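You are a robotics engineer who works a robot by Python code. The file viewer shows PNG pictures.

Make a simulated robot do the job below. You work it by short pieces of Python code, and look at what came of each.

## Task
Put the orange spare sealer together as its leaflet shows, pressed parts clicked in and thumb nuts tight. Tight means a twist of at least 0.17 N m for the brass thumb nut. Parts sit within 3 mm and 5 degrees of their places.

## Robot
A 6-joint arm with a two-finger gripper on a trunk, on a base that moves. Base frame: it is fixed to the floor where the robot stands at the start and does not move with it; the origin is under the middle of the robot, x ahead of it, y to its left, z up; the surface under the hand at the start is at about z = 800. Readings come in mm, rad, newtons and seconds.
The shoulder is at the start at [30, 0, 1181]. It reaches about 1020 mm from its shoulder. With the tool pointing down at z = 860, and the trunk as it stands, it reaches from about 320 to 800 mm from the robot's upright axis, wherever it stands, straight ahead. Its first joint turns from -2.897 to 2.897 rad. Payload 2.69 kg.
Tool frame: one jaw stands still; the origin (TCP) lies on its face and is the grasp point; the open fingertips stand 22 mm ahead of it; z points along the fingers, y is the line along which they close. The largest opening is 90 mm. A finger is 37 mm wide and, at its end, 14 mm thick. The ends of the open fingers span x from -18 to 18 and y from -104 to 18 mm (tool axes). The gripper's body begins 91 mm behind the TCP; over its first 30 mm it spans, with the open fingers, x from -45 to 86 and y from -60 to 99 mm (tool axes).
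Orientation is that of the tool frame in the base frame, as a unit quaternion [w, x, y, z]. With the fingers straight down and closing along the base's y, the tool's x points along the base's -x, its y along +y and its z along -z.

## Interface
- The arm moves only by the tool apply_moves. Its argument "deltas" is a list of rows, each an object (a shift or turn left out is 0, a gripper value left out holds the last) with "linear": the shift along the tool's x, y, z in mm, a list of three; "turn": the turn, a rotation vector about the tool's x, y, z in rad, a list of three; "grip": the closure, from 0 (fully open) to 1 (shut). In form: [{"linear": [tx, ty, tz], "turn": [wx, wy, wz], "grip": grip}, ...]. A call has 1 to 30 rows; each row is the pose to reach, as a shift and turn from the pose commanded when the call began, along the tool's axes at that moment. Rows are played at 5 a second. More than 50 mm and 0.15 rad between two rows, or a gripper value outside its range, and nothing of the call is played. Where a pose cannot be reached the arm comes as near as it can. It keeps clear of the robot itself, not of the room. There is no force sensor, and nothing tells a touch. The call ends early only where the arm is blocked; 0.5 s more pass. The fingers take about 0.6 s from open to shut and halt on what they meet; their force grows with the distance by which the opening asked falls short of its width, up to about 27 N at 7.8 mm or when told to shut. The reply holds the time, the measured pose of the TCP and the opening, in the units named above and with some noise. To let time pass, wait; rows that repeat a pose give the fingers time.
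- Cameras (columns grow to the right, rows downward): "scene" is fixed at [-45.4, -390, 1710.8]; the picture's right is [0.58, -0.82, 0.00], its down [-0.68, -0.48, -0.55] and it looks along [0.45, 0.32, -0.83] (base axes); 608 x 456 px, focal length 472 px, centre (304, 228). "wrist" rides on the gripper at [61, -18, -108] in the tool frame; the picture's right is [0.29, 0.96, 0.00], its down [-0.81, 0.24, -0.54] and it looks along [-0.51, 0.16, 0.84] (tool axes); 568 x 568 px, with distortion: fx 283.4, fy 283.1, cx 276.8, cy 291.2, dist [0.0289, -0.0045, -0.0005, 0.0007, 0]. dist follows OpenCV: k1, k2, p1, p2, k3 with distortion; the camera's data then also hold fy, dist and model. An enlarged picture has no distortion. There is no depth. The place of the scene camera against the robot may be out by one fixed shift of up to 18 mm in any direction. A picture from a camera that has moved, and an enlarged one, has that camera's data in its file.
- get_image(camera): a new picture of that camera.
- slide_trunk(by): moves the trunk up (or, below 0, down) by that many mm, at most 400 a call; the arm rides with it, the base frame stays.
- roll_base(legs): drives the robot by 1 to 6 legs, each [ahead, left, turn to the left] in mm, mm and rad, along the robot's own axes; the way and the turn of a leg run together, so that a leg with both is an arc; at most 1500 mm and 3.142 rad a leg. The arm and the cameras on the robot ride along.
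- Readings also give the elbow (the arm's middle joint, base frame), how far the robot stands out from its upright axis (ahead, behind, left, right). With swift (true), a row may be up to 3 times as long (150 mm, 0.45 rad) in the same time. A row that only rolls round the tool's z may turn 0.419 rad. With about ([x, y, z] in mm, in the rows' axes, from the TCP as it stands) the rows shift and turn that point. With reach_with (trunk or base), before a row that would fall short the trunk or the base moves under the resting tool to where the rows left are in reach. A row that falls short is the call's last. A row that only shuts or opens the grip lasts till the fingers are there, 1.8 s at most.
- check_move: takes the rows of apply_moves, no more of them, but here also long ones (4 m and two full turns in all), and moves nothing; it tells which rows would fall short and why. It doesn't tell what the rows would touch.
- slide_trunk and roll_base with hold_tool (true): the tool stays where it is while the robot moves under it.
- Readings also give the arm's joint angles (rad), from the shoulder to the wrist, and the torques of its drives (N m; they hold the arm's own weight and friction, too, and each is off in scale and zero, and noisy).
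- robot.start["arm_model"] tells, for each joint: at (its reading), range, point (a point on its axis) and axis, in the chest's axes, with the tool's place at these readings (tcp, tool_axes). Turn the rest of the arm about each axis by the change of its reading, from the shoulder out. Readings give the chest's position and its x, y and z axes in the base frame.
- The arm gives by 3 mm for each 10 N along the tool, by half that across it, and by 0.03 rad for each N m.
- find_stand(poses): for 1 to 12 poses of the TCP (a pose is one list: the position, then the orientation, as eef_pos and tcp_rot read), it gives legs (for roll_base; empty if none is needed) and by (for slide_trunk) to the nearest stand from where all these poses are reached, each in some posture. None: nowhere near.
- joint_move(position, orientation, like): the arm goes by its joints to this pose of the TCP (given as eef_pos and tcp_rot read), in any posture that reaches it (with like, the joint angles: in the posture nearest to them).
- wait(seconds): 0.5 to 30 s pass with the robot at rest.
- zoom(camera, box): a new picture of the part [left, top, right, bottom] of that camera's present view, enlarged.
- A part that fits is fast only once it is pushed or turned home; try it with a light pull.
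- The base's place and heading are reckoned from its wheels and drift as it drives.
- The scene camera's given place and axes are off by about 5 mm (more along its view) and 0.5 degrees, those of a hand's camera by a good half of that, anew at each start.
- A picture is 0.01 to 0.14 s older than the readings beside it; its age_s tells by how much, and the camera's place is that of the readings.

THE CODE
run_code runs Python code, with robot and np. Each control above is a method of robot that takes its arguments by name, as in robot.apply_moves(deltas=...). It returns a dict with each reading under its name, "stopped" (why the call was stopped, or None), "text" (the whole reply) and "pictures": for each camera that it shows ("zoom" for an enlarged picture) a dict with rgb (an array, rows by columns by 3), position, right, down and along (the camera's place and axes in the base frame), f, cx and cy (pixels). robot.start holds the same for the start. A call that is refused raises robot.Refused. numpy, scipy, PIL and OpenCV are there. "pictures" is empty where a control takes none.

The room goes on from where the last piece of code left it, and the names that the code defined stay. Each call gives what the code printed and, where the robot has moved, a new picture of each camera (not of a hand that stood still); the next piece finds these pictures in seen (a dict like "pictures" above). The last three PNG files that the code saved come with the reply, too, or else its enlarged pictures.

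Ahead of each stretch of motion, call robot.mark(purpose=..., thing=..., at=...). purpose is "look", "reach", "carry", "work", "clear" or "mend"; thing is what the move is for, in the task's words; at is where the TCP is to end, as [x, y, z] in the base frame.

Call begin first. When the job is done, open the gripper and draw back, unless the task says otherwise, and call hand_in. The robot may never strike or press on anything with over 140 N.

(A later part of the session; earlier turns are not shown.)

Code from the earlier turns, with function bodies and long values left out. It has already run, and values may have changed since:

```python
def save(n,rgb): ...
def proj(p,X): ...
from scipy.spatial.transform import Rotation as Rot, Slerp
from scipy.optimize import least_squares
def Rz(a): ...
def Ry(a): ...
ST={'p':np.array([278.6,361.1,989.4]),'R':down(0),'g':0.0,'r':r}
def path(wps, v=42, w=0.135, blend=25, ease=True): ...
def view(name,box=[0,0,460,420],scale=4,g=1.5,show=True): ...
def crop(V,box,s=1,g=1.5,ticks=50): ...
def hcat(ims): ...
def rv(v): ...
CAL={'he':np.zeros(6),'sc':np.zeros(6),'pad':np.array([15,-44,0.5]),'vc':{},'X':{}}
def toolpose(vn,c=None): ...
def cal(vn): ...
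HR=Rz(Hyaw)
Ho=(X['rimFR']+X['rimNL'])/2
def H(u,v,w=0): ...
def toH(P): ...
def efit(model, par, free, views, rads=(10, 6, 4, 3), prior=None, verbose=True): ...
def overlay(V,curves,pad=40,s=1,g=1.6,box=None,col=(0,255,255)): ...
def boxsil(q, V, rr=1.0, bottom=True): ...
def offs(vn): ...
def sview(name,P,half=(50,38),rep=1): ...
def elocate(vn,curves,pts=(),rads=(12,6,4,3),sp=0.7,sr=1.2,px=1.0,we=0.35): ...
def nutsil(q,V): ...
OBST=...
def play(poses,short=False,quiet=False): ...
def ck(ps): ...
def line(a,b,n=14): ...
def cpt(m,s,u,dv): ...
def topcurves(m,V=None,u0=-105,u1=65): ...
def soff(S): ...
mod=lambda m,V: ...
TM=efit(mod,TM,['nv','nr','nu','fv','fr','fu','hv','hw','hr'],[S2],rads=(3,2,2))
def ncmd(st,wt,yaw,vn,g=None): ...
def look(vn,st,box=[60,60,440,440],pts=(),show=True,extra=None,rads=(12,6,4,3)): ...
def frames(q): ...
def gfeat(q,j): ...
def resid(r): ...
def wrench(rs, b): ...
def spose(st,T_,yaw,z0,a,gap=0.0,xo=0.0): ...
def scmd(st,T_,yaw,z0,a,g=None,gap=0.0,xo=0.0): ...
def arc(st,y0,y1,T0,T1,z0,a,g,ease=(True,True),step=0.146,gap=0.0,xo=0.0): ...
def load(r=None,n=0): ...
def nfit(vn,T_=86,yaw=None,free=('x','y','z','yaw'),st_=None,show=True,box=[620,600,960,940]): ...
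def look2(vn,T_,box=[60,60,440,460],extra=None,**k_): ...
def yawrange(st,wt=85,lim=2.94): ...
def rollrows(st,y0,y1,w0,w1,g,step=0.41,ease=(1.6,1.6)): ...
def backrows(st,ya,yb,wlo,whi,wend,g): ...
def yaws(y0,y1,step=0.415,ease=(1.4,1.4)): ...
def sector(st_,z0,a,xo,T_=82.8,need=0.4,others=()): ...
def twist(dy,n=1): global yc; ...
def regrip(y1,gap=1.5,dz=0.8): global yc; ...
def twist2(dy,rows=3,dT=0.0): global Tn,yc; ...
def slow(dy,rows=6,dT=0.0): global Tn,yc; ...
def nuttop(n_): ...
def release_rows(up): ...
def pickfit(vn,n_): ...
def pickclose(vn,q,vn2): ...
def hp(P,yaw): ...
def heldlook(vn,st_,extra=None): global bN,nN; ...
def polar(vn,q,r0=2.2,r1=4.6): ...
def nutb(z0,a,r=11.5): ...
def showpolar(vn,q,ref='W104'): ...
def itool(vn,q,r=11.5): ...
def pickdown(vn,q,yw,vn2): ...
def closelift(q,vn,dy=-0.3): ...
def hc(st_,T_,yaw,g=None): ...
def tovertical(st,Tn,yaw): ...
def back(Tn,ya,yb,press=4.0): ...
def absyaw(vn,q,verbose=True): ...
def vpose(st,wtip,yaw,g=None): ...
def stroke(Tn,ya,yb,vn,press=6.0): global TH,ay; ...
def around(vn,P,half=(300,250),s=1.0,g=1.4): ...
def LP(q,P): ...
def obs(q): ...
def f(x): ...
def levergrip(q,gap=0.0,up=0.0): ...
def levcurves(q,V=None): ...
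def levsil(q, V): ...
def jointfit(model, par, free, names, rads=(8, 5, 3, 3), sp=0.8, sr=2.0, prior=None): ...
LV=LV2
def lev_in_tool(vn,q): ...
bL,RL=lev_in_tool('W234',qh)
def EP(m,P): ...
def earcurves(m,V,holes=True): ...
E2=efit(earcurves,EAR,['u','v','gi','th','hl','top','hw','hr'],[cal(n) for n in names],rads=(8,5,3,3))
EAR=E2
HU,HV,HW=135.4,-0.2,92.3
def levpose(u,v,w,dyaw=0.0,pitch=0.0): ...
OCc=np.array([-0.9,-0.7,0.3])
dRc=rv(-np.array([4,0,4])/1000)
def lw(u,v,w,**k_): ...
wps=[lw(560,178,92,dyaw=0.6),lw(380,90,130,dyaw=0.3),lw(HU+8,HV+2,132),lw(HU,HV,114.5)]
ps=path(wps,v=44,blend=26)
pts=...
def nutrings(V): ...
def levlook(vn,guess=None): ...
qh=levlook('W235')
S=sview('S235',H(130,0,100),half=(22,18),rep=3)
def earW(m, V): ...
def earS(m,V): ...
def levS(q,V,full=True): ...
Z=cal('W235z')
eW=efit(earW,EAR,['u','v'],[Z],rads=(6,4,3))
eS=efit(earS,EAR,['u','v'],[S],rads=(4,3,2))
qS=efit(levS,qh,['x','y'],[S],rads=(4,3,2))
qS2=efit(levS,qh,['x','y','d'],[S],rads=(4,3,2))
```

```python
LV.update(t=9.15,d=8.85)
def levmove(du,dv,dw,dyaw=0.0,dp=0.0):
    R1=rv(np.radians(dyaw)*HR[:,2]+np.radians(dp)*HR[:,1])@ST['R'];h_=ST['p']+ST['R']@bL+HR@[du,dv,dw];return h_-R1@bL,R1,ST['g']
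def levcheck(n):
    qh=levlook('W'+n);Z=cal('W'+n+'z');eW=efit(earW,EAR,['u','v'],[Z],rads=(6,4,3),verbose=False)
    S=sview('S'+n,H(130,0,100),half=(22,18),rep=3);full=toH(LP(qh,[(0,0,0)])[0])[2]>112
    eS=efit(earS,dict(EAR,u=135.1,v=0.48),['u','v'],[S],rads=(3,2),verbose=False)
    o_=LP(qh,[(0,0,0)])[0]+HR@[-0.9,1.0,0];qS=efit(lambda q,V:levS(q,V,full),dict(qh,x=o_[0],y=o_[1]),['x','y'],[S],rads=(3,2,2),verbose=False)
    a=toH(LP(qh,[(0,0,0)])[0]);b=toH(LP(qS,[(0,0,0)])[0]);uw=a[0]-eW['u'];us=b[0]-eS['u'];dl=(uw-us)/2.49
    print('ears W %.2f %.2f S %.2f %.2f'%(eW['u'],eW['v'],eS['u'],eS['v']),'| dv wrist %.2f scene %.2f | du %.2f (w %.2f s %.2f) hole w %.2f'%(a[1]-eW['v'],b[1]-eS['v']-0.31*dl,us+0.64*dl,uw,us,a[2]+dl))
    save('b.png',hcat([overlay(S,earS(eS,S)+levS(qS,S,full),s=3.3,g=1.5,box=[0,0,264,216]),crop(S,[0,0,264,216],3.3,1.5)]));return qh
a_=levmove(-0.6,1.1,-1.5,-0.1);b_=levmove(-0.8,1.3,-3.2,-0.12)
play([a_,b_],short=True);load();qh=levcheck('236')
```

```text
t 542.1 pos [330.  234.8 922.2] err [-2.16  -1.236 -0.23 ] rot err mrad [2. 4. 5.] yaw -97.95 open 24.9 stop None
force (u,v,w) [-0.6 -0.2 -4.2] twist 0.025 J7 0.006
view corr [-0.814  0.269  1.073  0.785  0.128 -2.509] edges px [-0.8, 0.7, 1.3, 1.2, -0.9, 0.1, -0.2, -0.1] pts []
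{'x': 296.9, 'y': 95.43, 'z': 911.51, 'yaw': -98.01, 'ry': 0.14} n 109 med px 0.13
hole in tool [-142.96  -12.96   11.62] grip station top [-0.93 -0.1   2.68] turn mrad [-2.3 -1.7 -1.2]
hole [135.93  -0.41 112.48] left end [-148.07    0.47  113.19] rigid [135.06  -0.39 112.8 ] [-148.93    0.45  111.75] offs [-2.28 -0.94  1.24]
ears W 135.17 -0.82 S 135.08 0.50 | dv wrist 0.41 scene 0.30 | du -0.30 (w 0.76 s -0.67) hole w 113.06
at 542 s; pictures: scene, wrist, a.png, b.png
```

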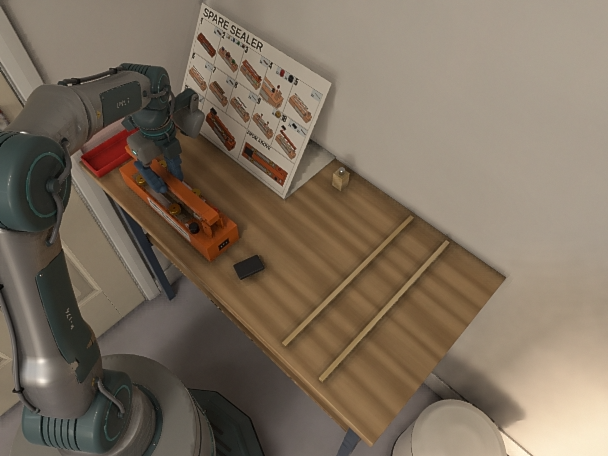

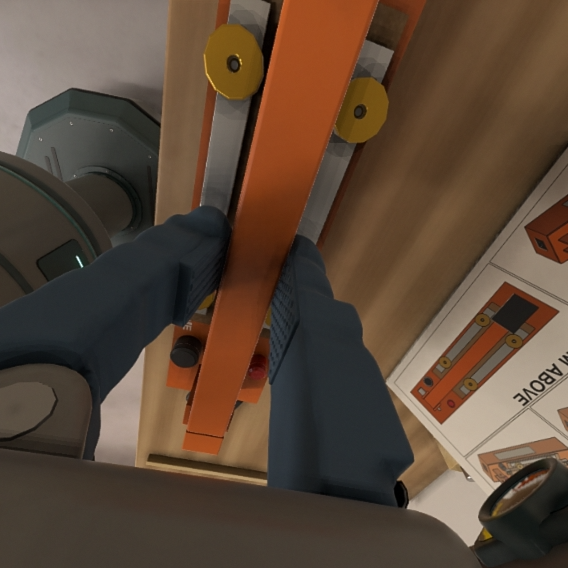

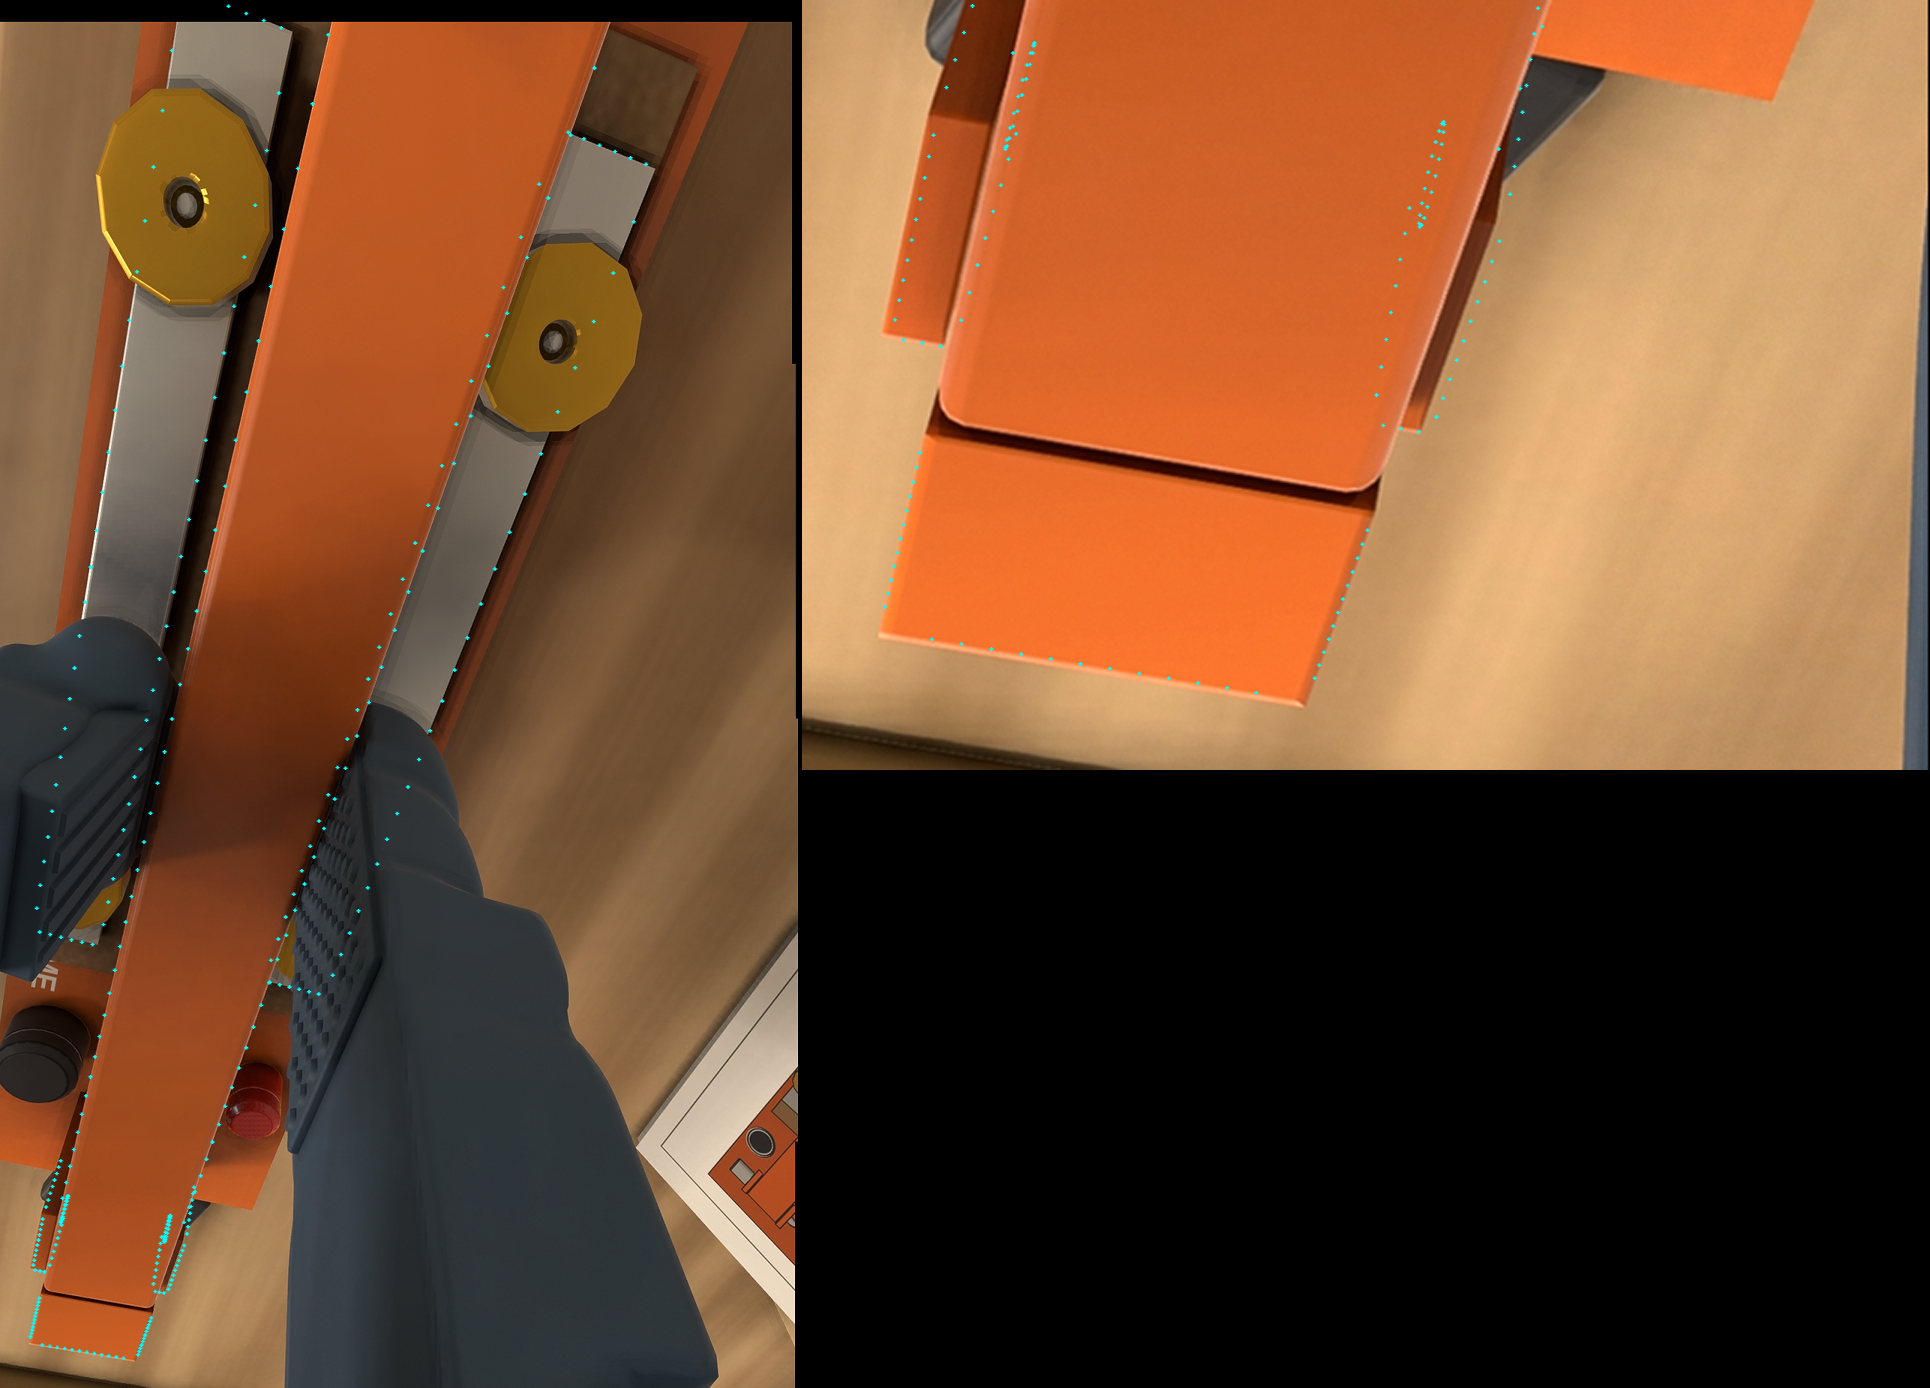

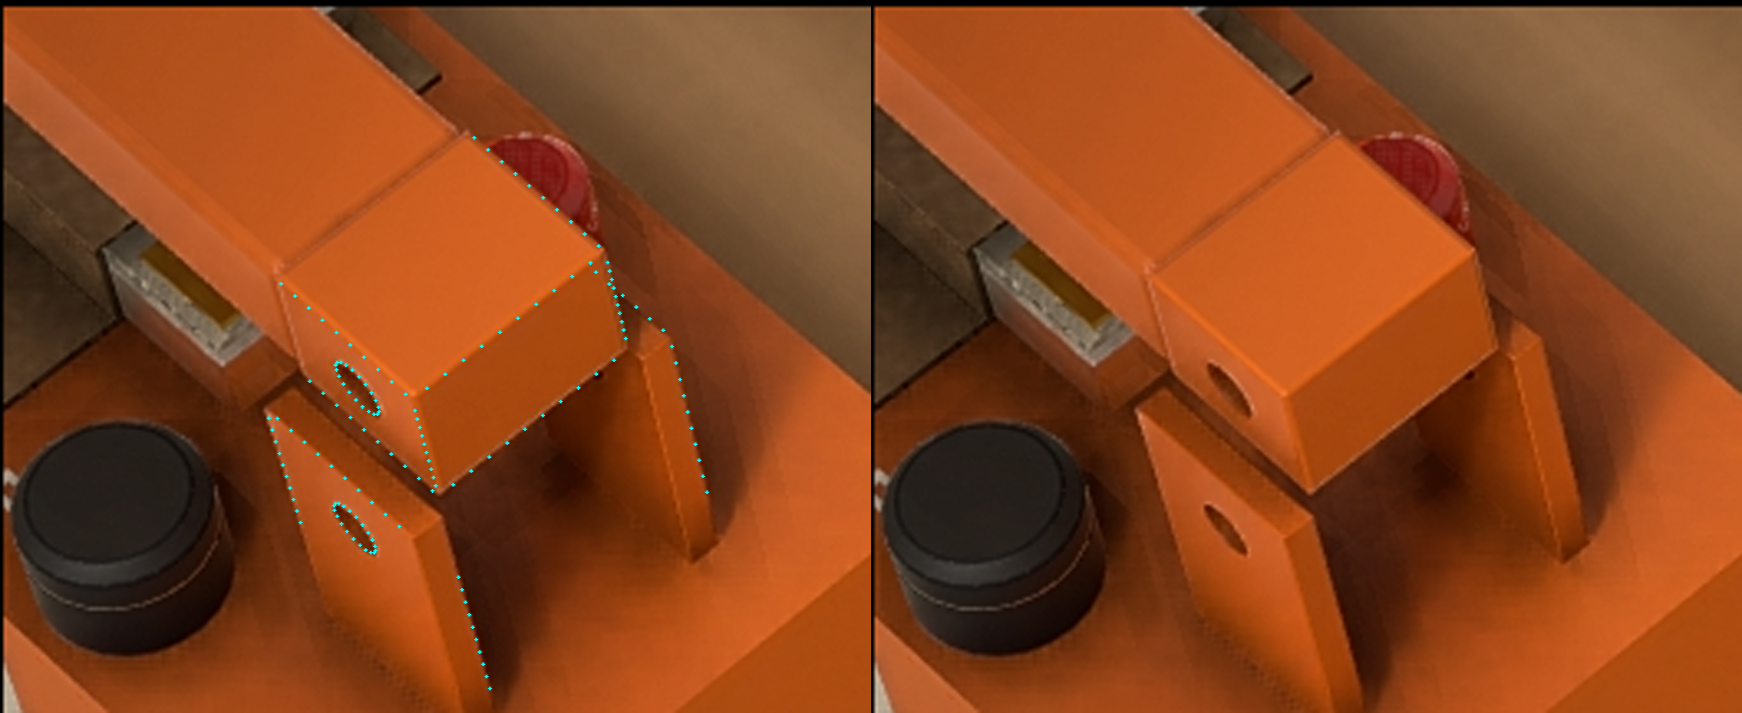

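```python
play([levmove(0.15,-0.3,-2.0,0.05),levmove(0.2,-0.35,-6.0,0.08),levmove(0.2,-0.35,-12.0,0.08),levmove(0.2,-0.35,-16.5,0.08),levmove(0.2,-0.35,-18.3,0.08)],short=True);load();qh=levcheck('237')
```

```text
t 543.4 pos [330.  234.3 903.6] err [-1.592 -1.632 -0.53 ] rot err mrad [2. 4. 4.] yaw -97.95 open 24.9 stop None
force (u,v,w) [ 0.2  0.2 -3.6] twist -0.014 J7 -0.004
view corr [ 0.183 -0.217  0.729  0.032  0.241  2.549] edges px [0.0, 0.3, None, 0.2, -0.3, 0.5, -0.1, 0.1] pts []
{'x': 297.7, 'y': 97.09, 'z': 893.06, 'yaw': -97.76, 'ry': -0.1} n 108 med px 0.17
hole in tool [-141.2   -13.05   10.72] grip station top [ 0.86 -0.11  2.41] turn mrad [-2.3 -6.1 -0.8]
hole [134.18   0.16  94.03] left end [-149.82   -0.23   93.53] rigid [135.07   0.25  93.44] [-148.93   -0.3    92.43] offs [-1.74 -0.78  0.18]
ears W 135.18 0.21 S 135.41 0.30 | dv wrist -0.05 scene 0.59 | du -0.81 (w -1.00 s -0.75) hole w 93.93
at 543 s; pictures: scene, wrist, b.png
```

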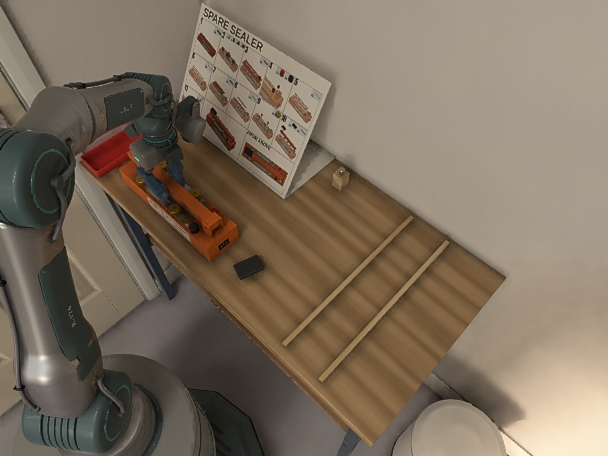

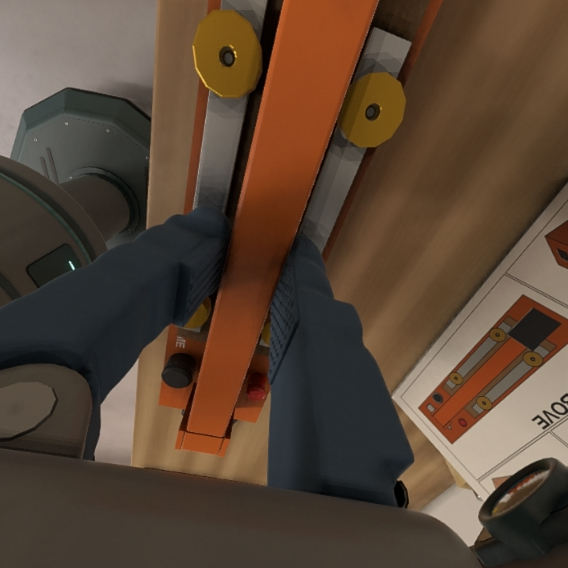

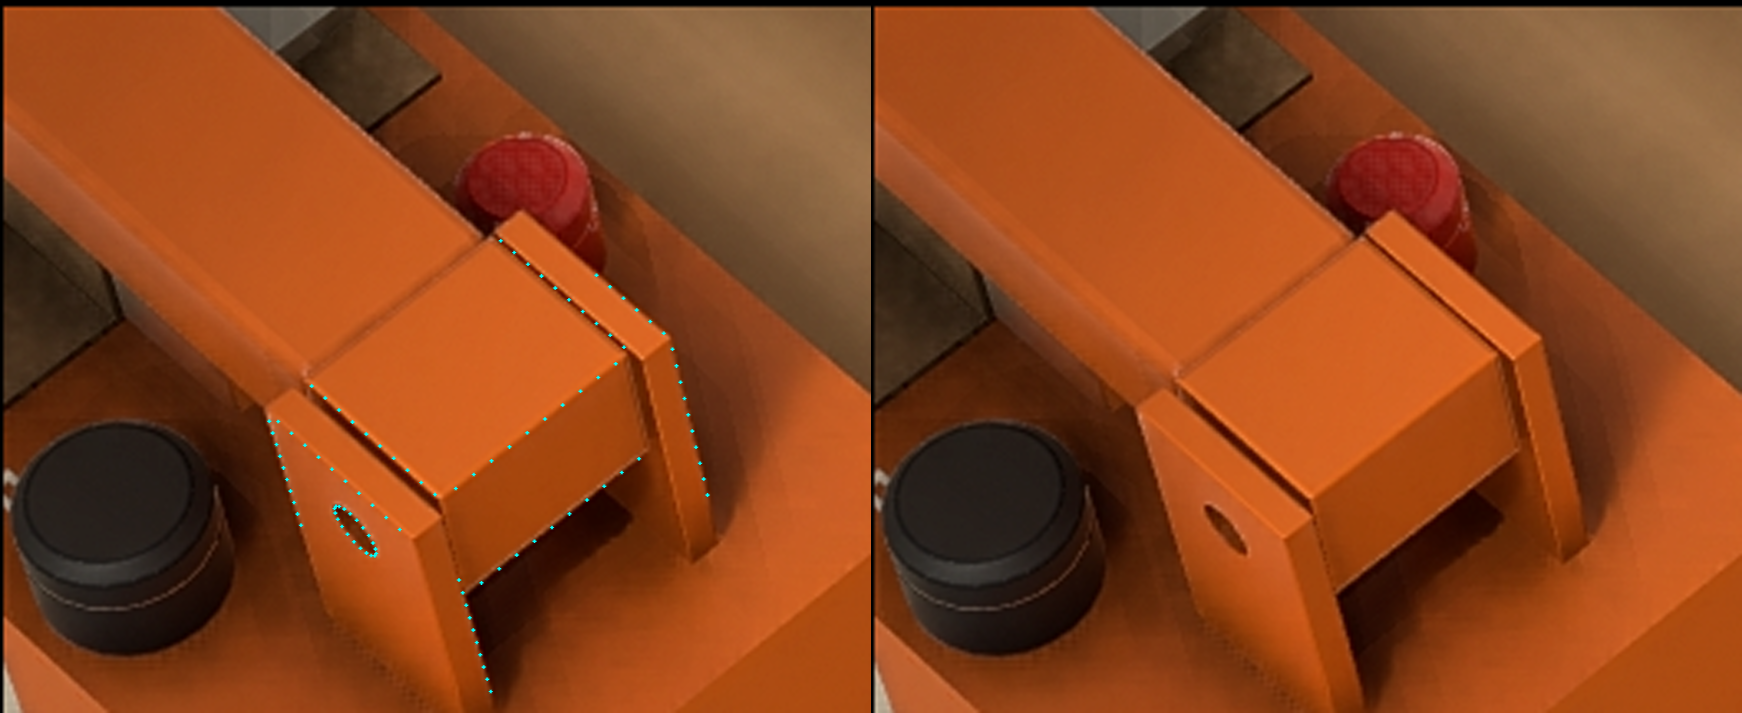

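```python
Z=cal('W237z');S=cal('S237')
save('a.png',crop(Z,[60,80,560,420],3.4,1.3))
save('b.png',crop(S,[60,50,230,200],10,1.5))
```

```text
at 543 s; pictures: a.png, b.png
```

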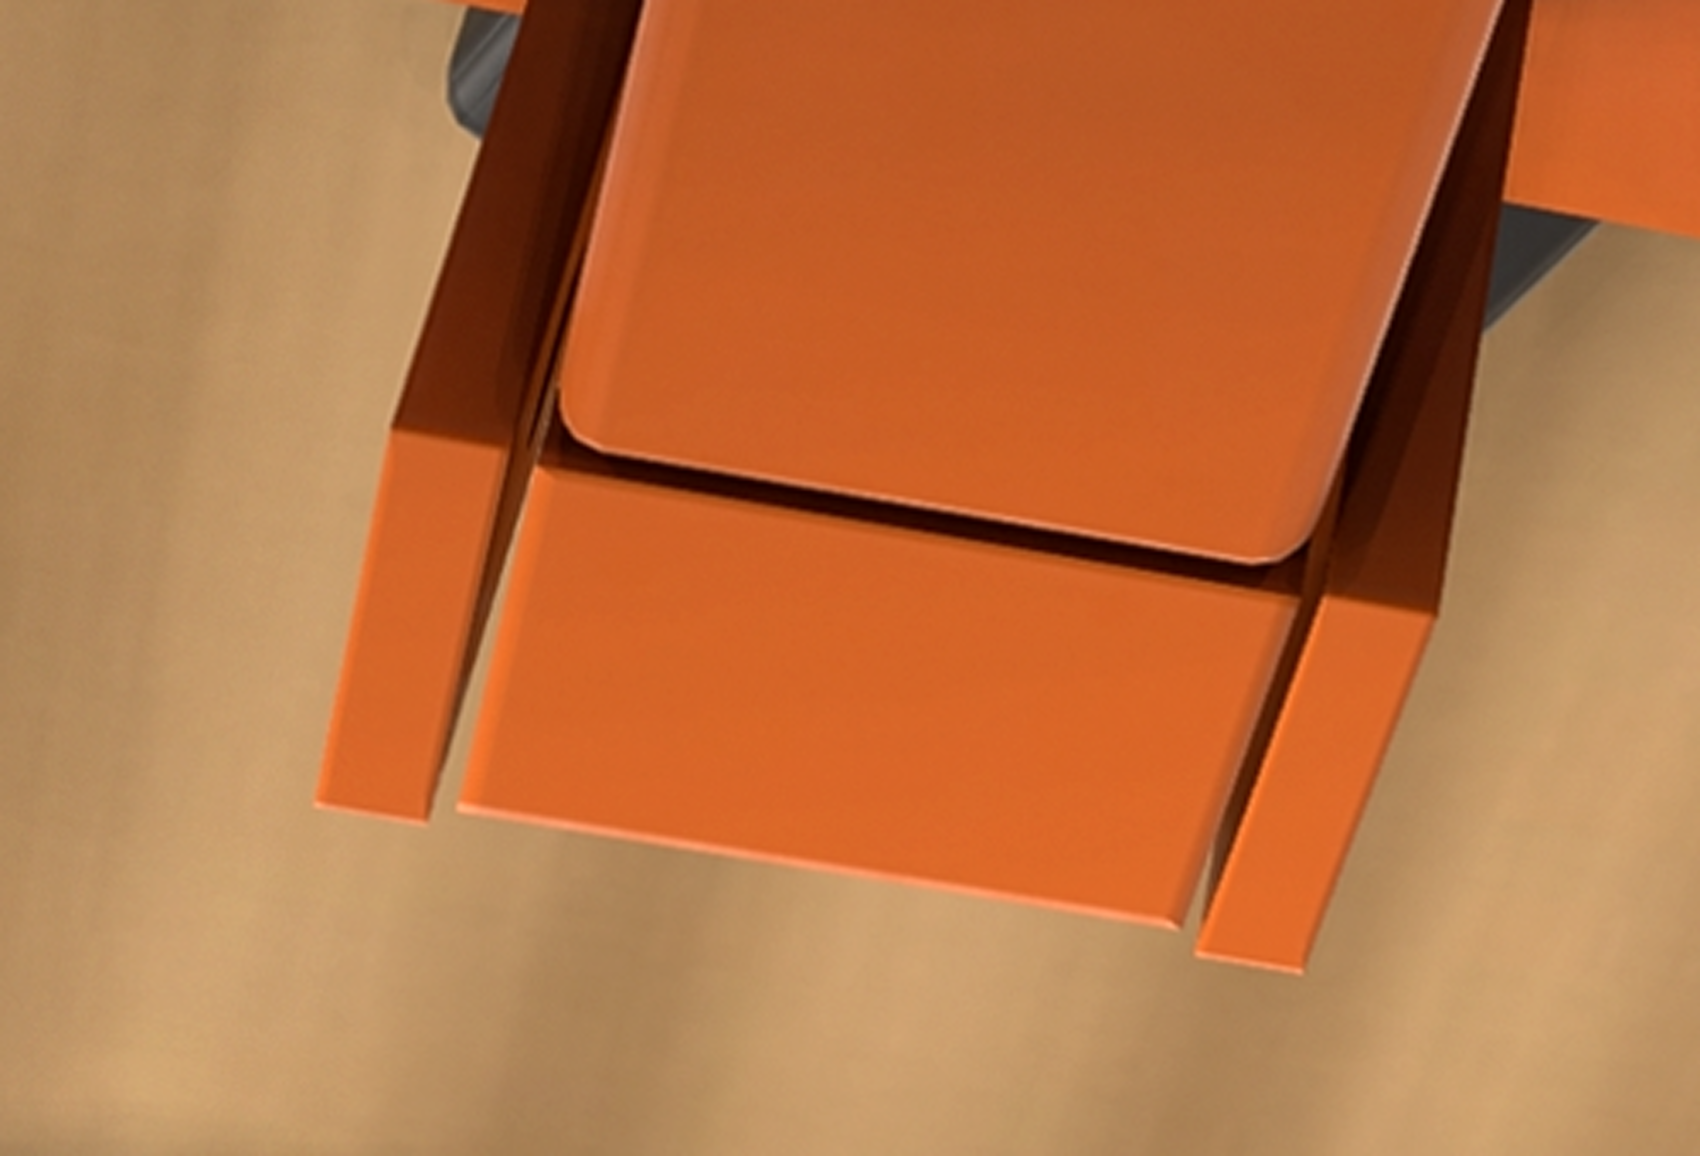

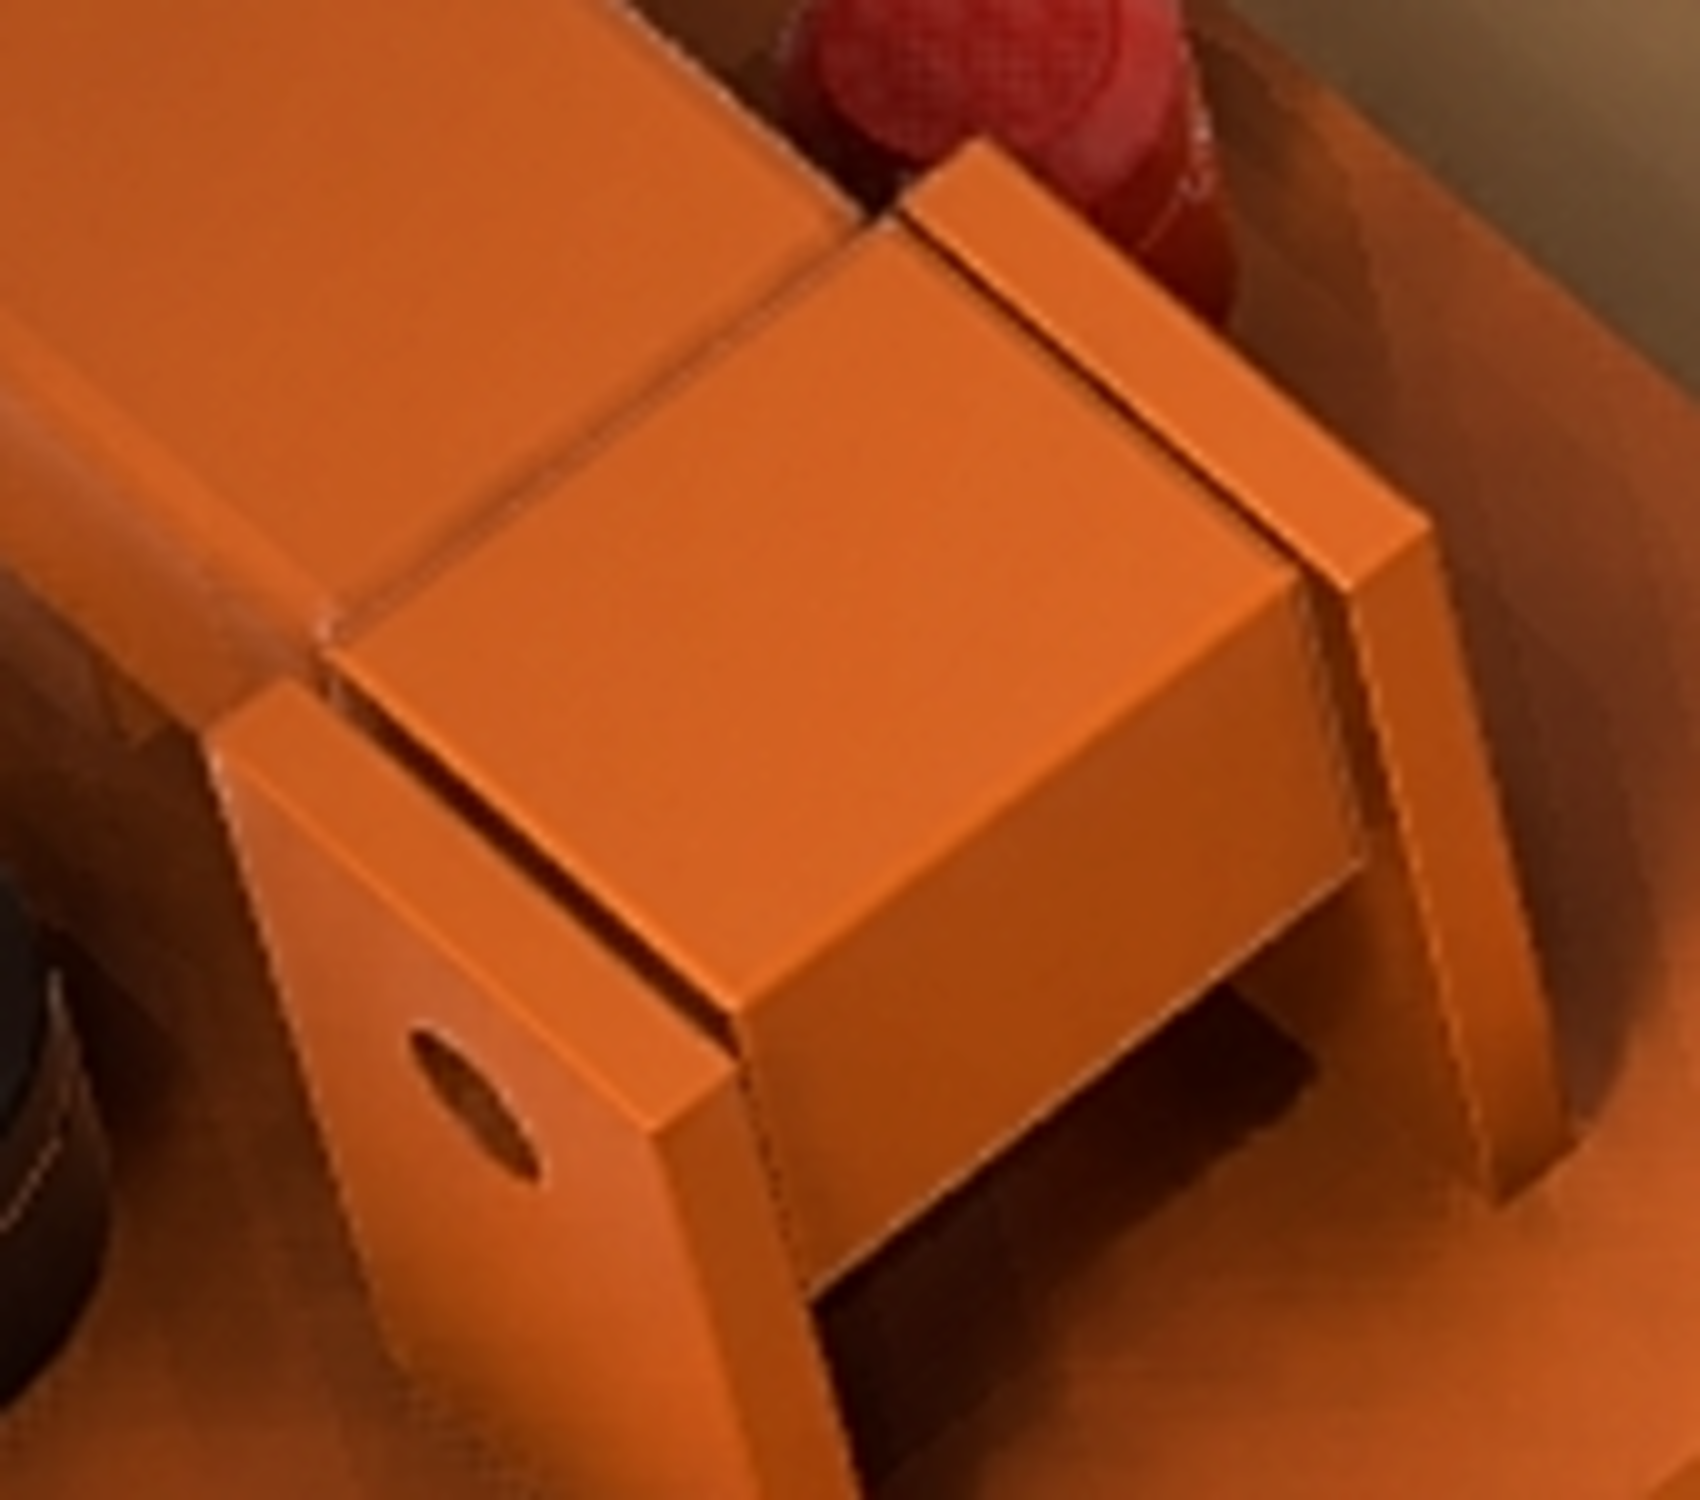

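```python
def relfit(Z,S,PW,PS):
    def f(x):
        du,dv,dw,a,hl,gi,th,uW,vW,uS,vS,b=x;r=[]
        for V,Pp,u0,v0,wt in ((Z,PW,uW,vW,1.0),(S,PS,uS,vS,1.5)):
            P=[(-hl,-gi-th,103.1),(-hl,-gi,103.1),(hl,-gi-th,103.1),(hl,-gi,103.1),(-hl,gi,103.1),(-hl,gi+th,103.1),(hl,gi,103.1),(hl,gi+th,103.1),
               (du-a,dv-b,103.1+dw),(du-a,dv+b,103.1+dw),(du+a,dv-b,103.1+dw),(du+a,dv+b,103.1+dw)]
            P=Ho+(np.array(P)+[u0,v0,0])@HR.T;r.append(wt*(proj(V,P)-Pp).ravel())
        return np.concatenate(r)
    s=least_squares(f,[0,0,0,11,12,14,4,135.3,0,135.3,0,13]);print(dict(zip('du dv dw a hl gi th uW vW uS vS b'.split(),s.x.round(2).tolist())),'rms %.2f'%np.sqrt(np.mean(s.fun**2)));return s.x
PW=np.array([(393,428),(504,446),(315,806),(428,822),(1324,595),(1438,616),(1196,956),(1303,974),(538,464),(1299,596),(457,810),(1180,929)])/3.4+[60,80]
PS=np.array([(210,740),(291,677),(655,1130),(738,1068),(897,205),(981,140),(1347,590),(1431,525),(330,652),(889,221),(738,1012),(1299,572)])/10+[60,50]
x_=relfit(Z,S,PW,PS)
```

```text
{'du': -0.67, 'dv': 0.13, 'dw': 0.14, 'a': 10.94, 'hl': 11.9, 'gi': 13.87, 'th': 3.85, 'uW': 135.54, 'vW': 0.22, 'uS': 135.6, 'vS': 0.44, 'b': 12.89} rms 0.55
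at 543 s; pictures: none, as the robot has not moved
```

```python
play([levmove(0.7,-0.1,-0.8),levmove(0.7,-0.1,-2.6)],short=True);load()
def cornerfit(Z,S,x0):
    # relative fit by edges, starting from the corner solution
    def mod(m,V):
        u0,v0=(m['uW'],m['vW']) if V['f']<2500 else (m['uS'],m['vS']);hl,gi,th,a,b=11.9,13.87,3.85,10.94,12.89;T_=103.1;T2=T_+m['dw'];du,dv=m['du'],m['dv'];o=[]
        L_=lambda p,r,n: Ho+(np.linspace(p,r,n)+[u0,v0,0])@HR.T
        for s in (-1,1):
            o+=[L_((hl,s*(gi+.7),T_),(hl,s*(gi+th-.7),T_),4),L_((-hl,s*(gi+.7),T_),(-hl,s*(gi+th-.7),T_),4),L_((-hl+2,s*(gi+th),T_),(hl-2,s*(gi+th),T_),8)]
        o+=[L_((du+a,dv-b+2,T2),(du+a,dv+b-2,T2),10)]
        o+=[L_((du-a+2,dv-b,T2),(du+a-2,dv-b,T2),8)] if V['f']>2500 else [L_((du-a,dv-b+2,T2),(du-a,dv+b-2,T2),10),L_((du+3,dv-b,T2),(du+a-1,dv-b,T2),5)]
        if V['f']>2500: o+=[L_((du+a,dv-b+8,T2-18),(du+a,dv+b-2,T2-18),8)]
        return o
    m=efit(mod,x0,['du','dv','dw','uW','vW','uS','vS'],[Z,S],rads=(3,2,2));return m,mod
print(Z['f'],S['f'])
m0,mod=cornerfit(Z,S,dict(du=-.67,dv=.13,dw=.14,uW=135.54,vW=.22,uS=135.6,vS=.44))
qh=levlook('W238');Z=cal('W238z');S=sview('S238',H(130,0,100),half=(22,18),rep=3)
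eW=efit(earW,EAR,['u','v'],[Z],rads=(6,4,3),verbose=False)
m1,mod=cornerfit(Z,S,dict(m0,du=0,dw=-1.7,uW=eW['u'],vW=eW['v']))
save('a.png',overlay(Z,mod(m1,Z),s=3.4,g=1.3,box=[60,80,560,420]));save('b.png',overlay(S,mod(m1,S),s=8,g=1.5,box=[60,50,230,200]))
```

```text
t 544.0 pos [330.9 234.1 902.4] err [-0.498 -1.152  0.87 ] rot err mrad [2. 4. 4.] yaw -97.95 open 24.9 stop None
force (u,v,w) [-0.3  1.5  0.4] twist 0.078 J7 0.096
1700.3999999999999 2835.0
{'du': -0.58, 'dv': 0.04, 'dw': 0.01, 'uW': 135.47, 'vW': 0.19, 'uS': 135.25, 'vS': 0.45} n 115 med px 0.30
view corr [-0.059  0.202  0.141  0.45   0.693  1.229] edges px [0.3, 0.4, None, 0.3, -0.2, 0.9, -0.1, -0.3] pts []
{'x': 298.09, 'y': 96.78, 'z': 892.22, 'yaw': -97.79, 'ry': -0.15} n 108 med px 0.27
hole in tool [-140.61  -12.9    10.42] grip station top [ 1.48 -0.08  2.26] turn mrad [-2.3 -7.2 -1.6]
hole [134.43   0.59  93.19] left end [-149.57    0.38   92.43] rigid [135.91   0.53  92.3 ] [-148.09    0.39   91.33] offs [-1.19 -1.02  1.67]
{'du': 0.13, 'dv': 0.53, 'dw': -1.69, 'uW': 135.47, 'vW': -0.06, 'uS': 135.27, 'vS': 0.42} n 115 med px 0.37
at 544 s; pictures: scene, wrist, a.png, b.png
```

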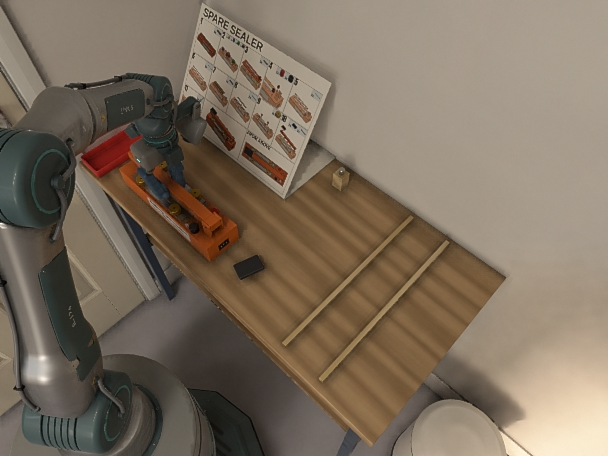

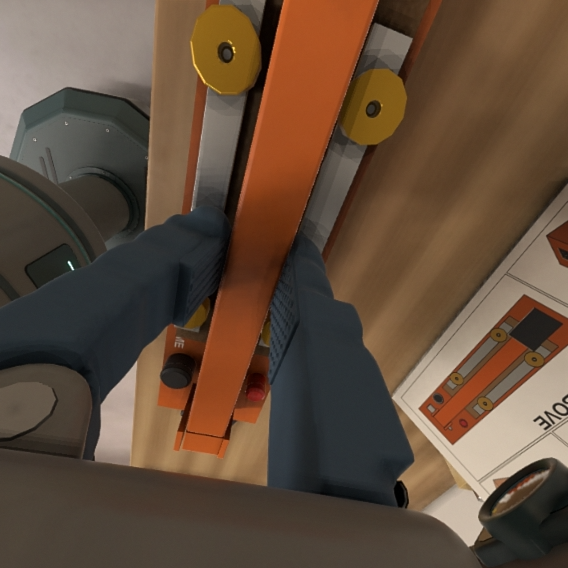

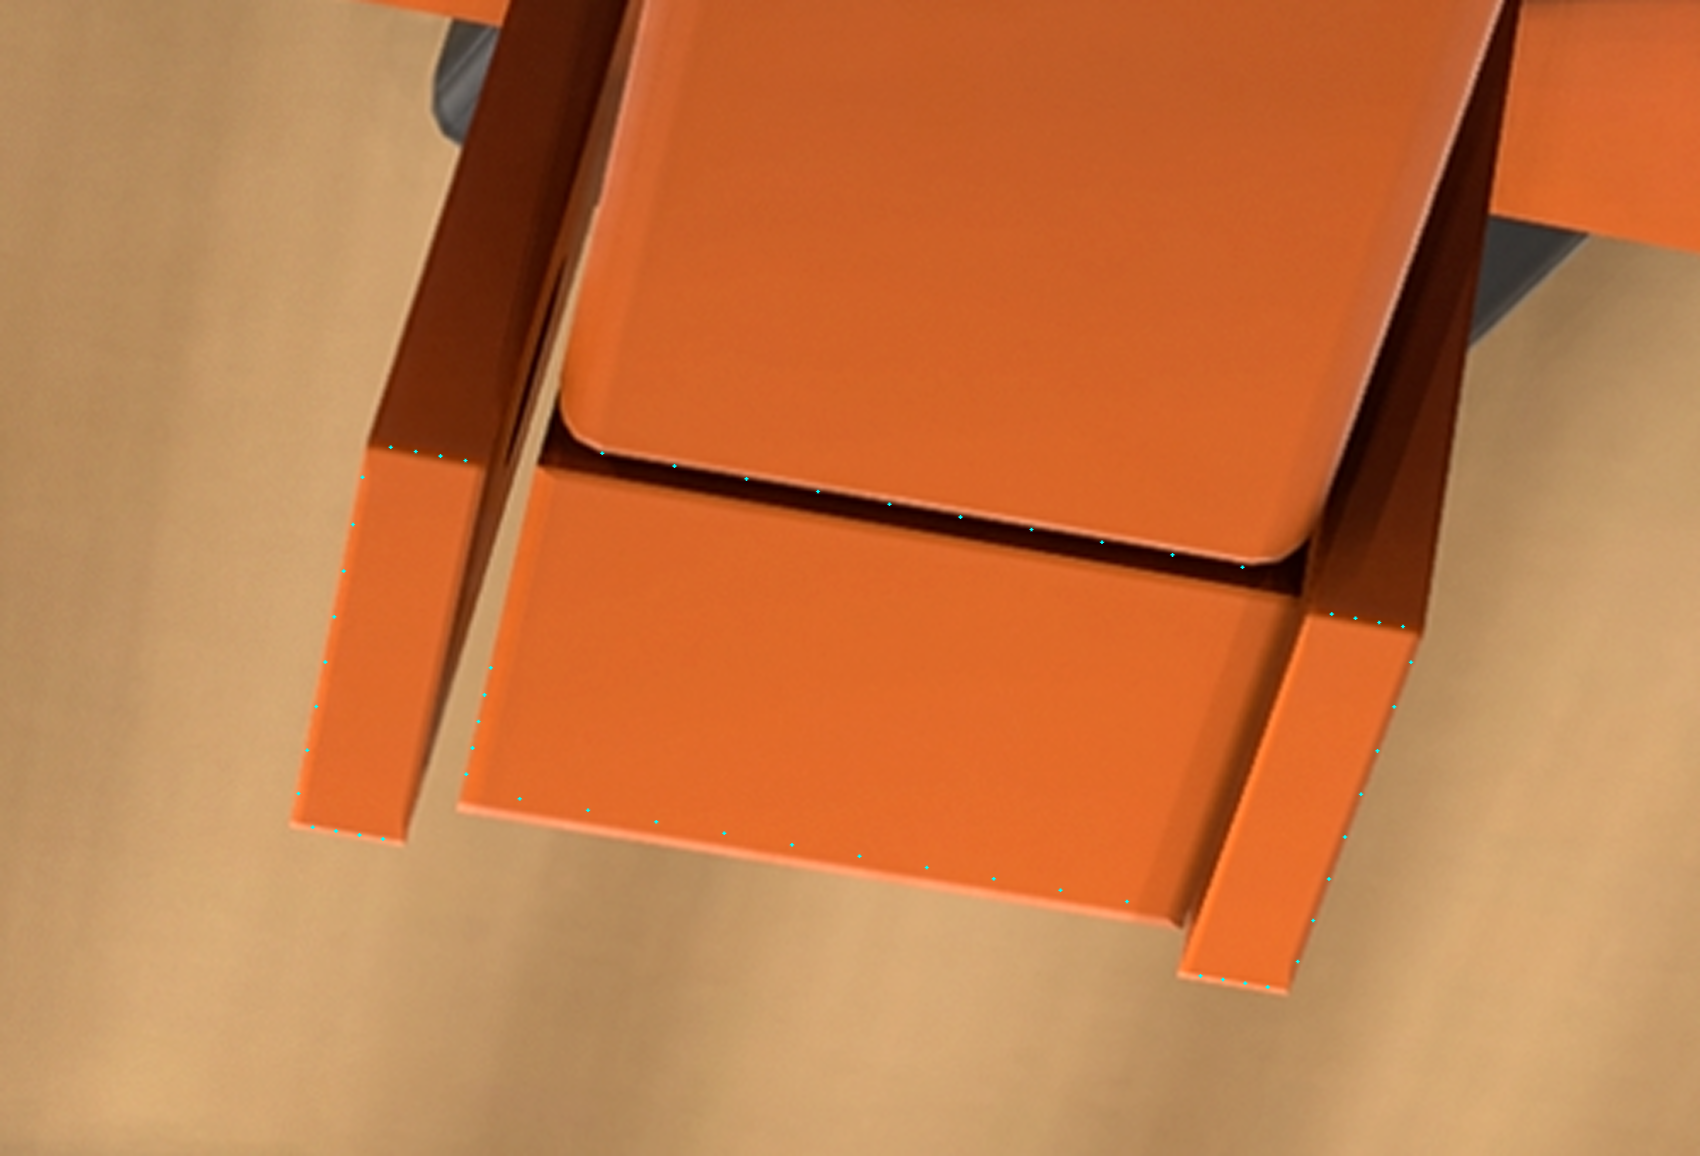

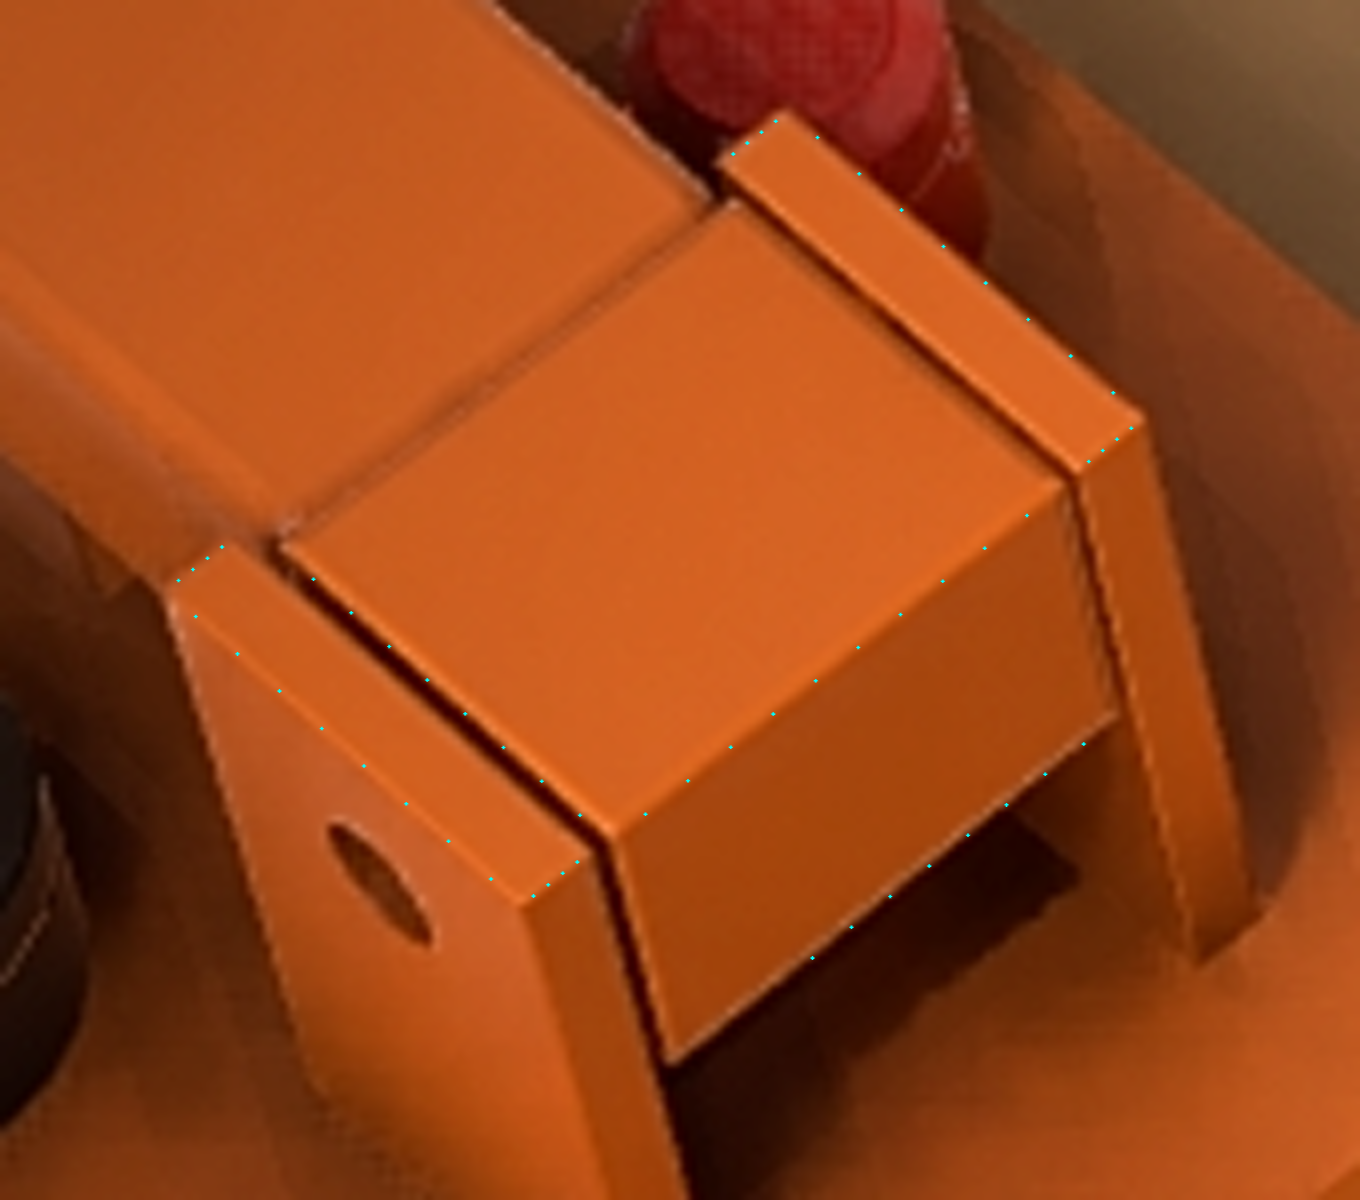

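```python
PW=np.array([(370,447),(481,465),(291,827),(404,843),(1309,615),(1422,635),(1179,976),(1288,994),(538,464),(1299,596),(457,810),(1180,929)])/3.4+[60,80]
PS=np.array([(168,592),(233,542),(524,904),(590,854),(718,164),(785,112),(1078,472),(1145,420),(282,545),(733,202),(612,835),(1063,482)])/8+[60,50]
x_=relfit(Z,S,PW,PS)
m1,mod=cornerfit(Z,S,dict(m0,du=x_[0],dv=x_[1],dw=x_[2],uW=x_[7],vW=x_[8]))
# the pad, fitted as a rounded slab
def padsil(q,V): return boxsil(q,V,rr=q['rr'])
PD=dict(x=291,y=0,z=805.5,yaw=-26,a=60,b=42,h=10,rr=2.8)
PD,cs=jointfit(padsil,PD,['x','y','z','yaw','a','b','h'],['Spad2','Wpad','Wpad2'],rads=(16,10,6,4,3),prior=dict(h=2))
ims=[]
for n in ('Spad2','Wpad'):
    if n in cs: CAL['vc'][n]=cs[n]
    C=cal(n);h,w=C['rgb'].shape[:2];ims.append(overlay(C,padsil(PD,C),s=800/h,g=2.0,box=[0,0,w,h]))
save('a.png',hcat(ims))
```

```text
{'du': 0.17, 'dv': 0.59, 'dw': -1.14, 'a': 10.97, 'hl': 11.9, 'gi': 13.89, 'th': 3.83, 'uW': 135.76, 'vW': -0.0, 'uS': 135.61, 'vS': 0.37, 'b': 12.91} rms 0.42
{'du': 0.45, 'dv': 0.54, 'dw': -1.31, 'uW': 135.62, 'vW': -0.06, 'uS': 135.21, 'vS': 0.32} n 115 med px 0.41
{'x': 289.12, 'y': -1.78, 'z': 807.76, 'yaw': -26.09, 'a': 57.98, 'b': 38.89, 'h': 12.52} med px 0.43
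  Wpad [-0.77  0.09  0.02  0.06  0.11 -0.17]
  Wpad2 [-0.74 -0.06 -0.73  0.01 -0.12  0.25]
at 544 s; pictures: a.png
```

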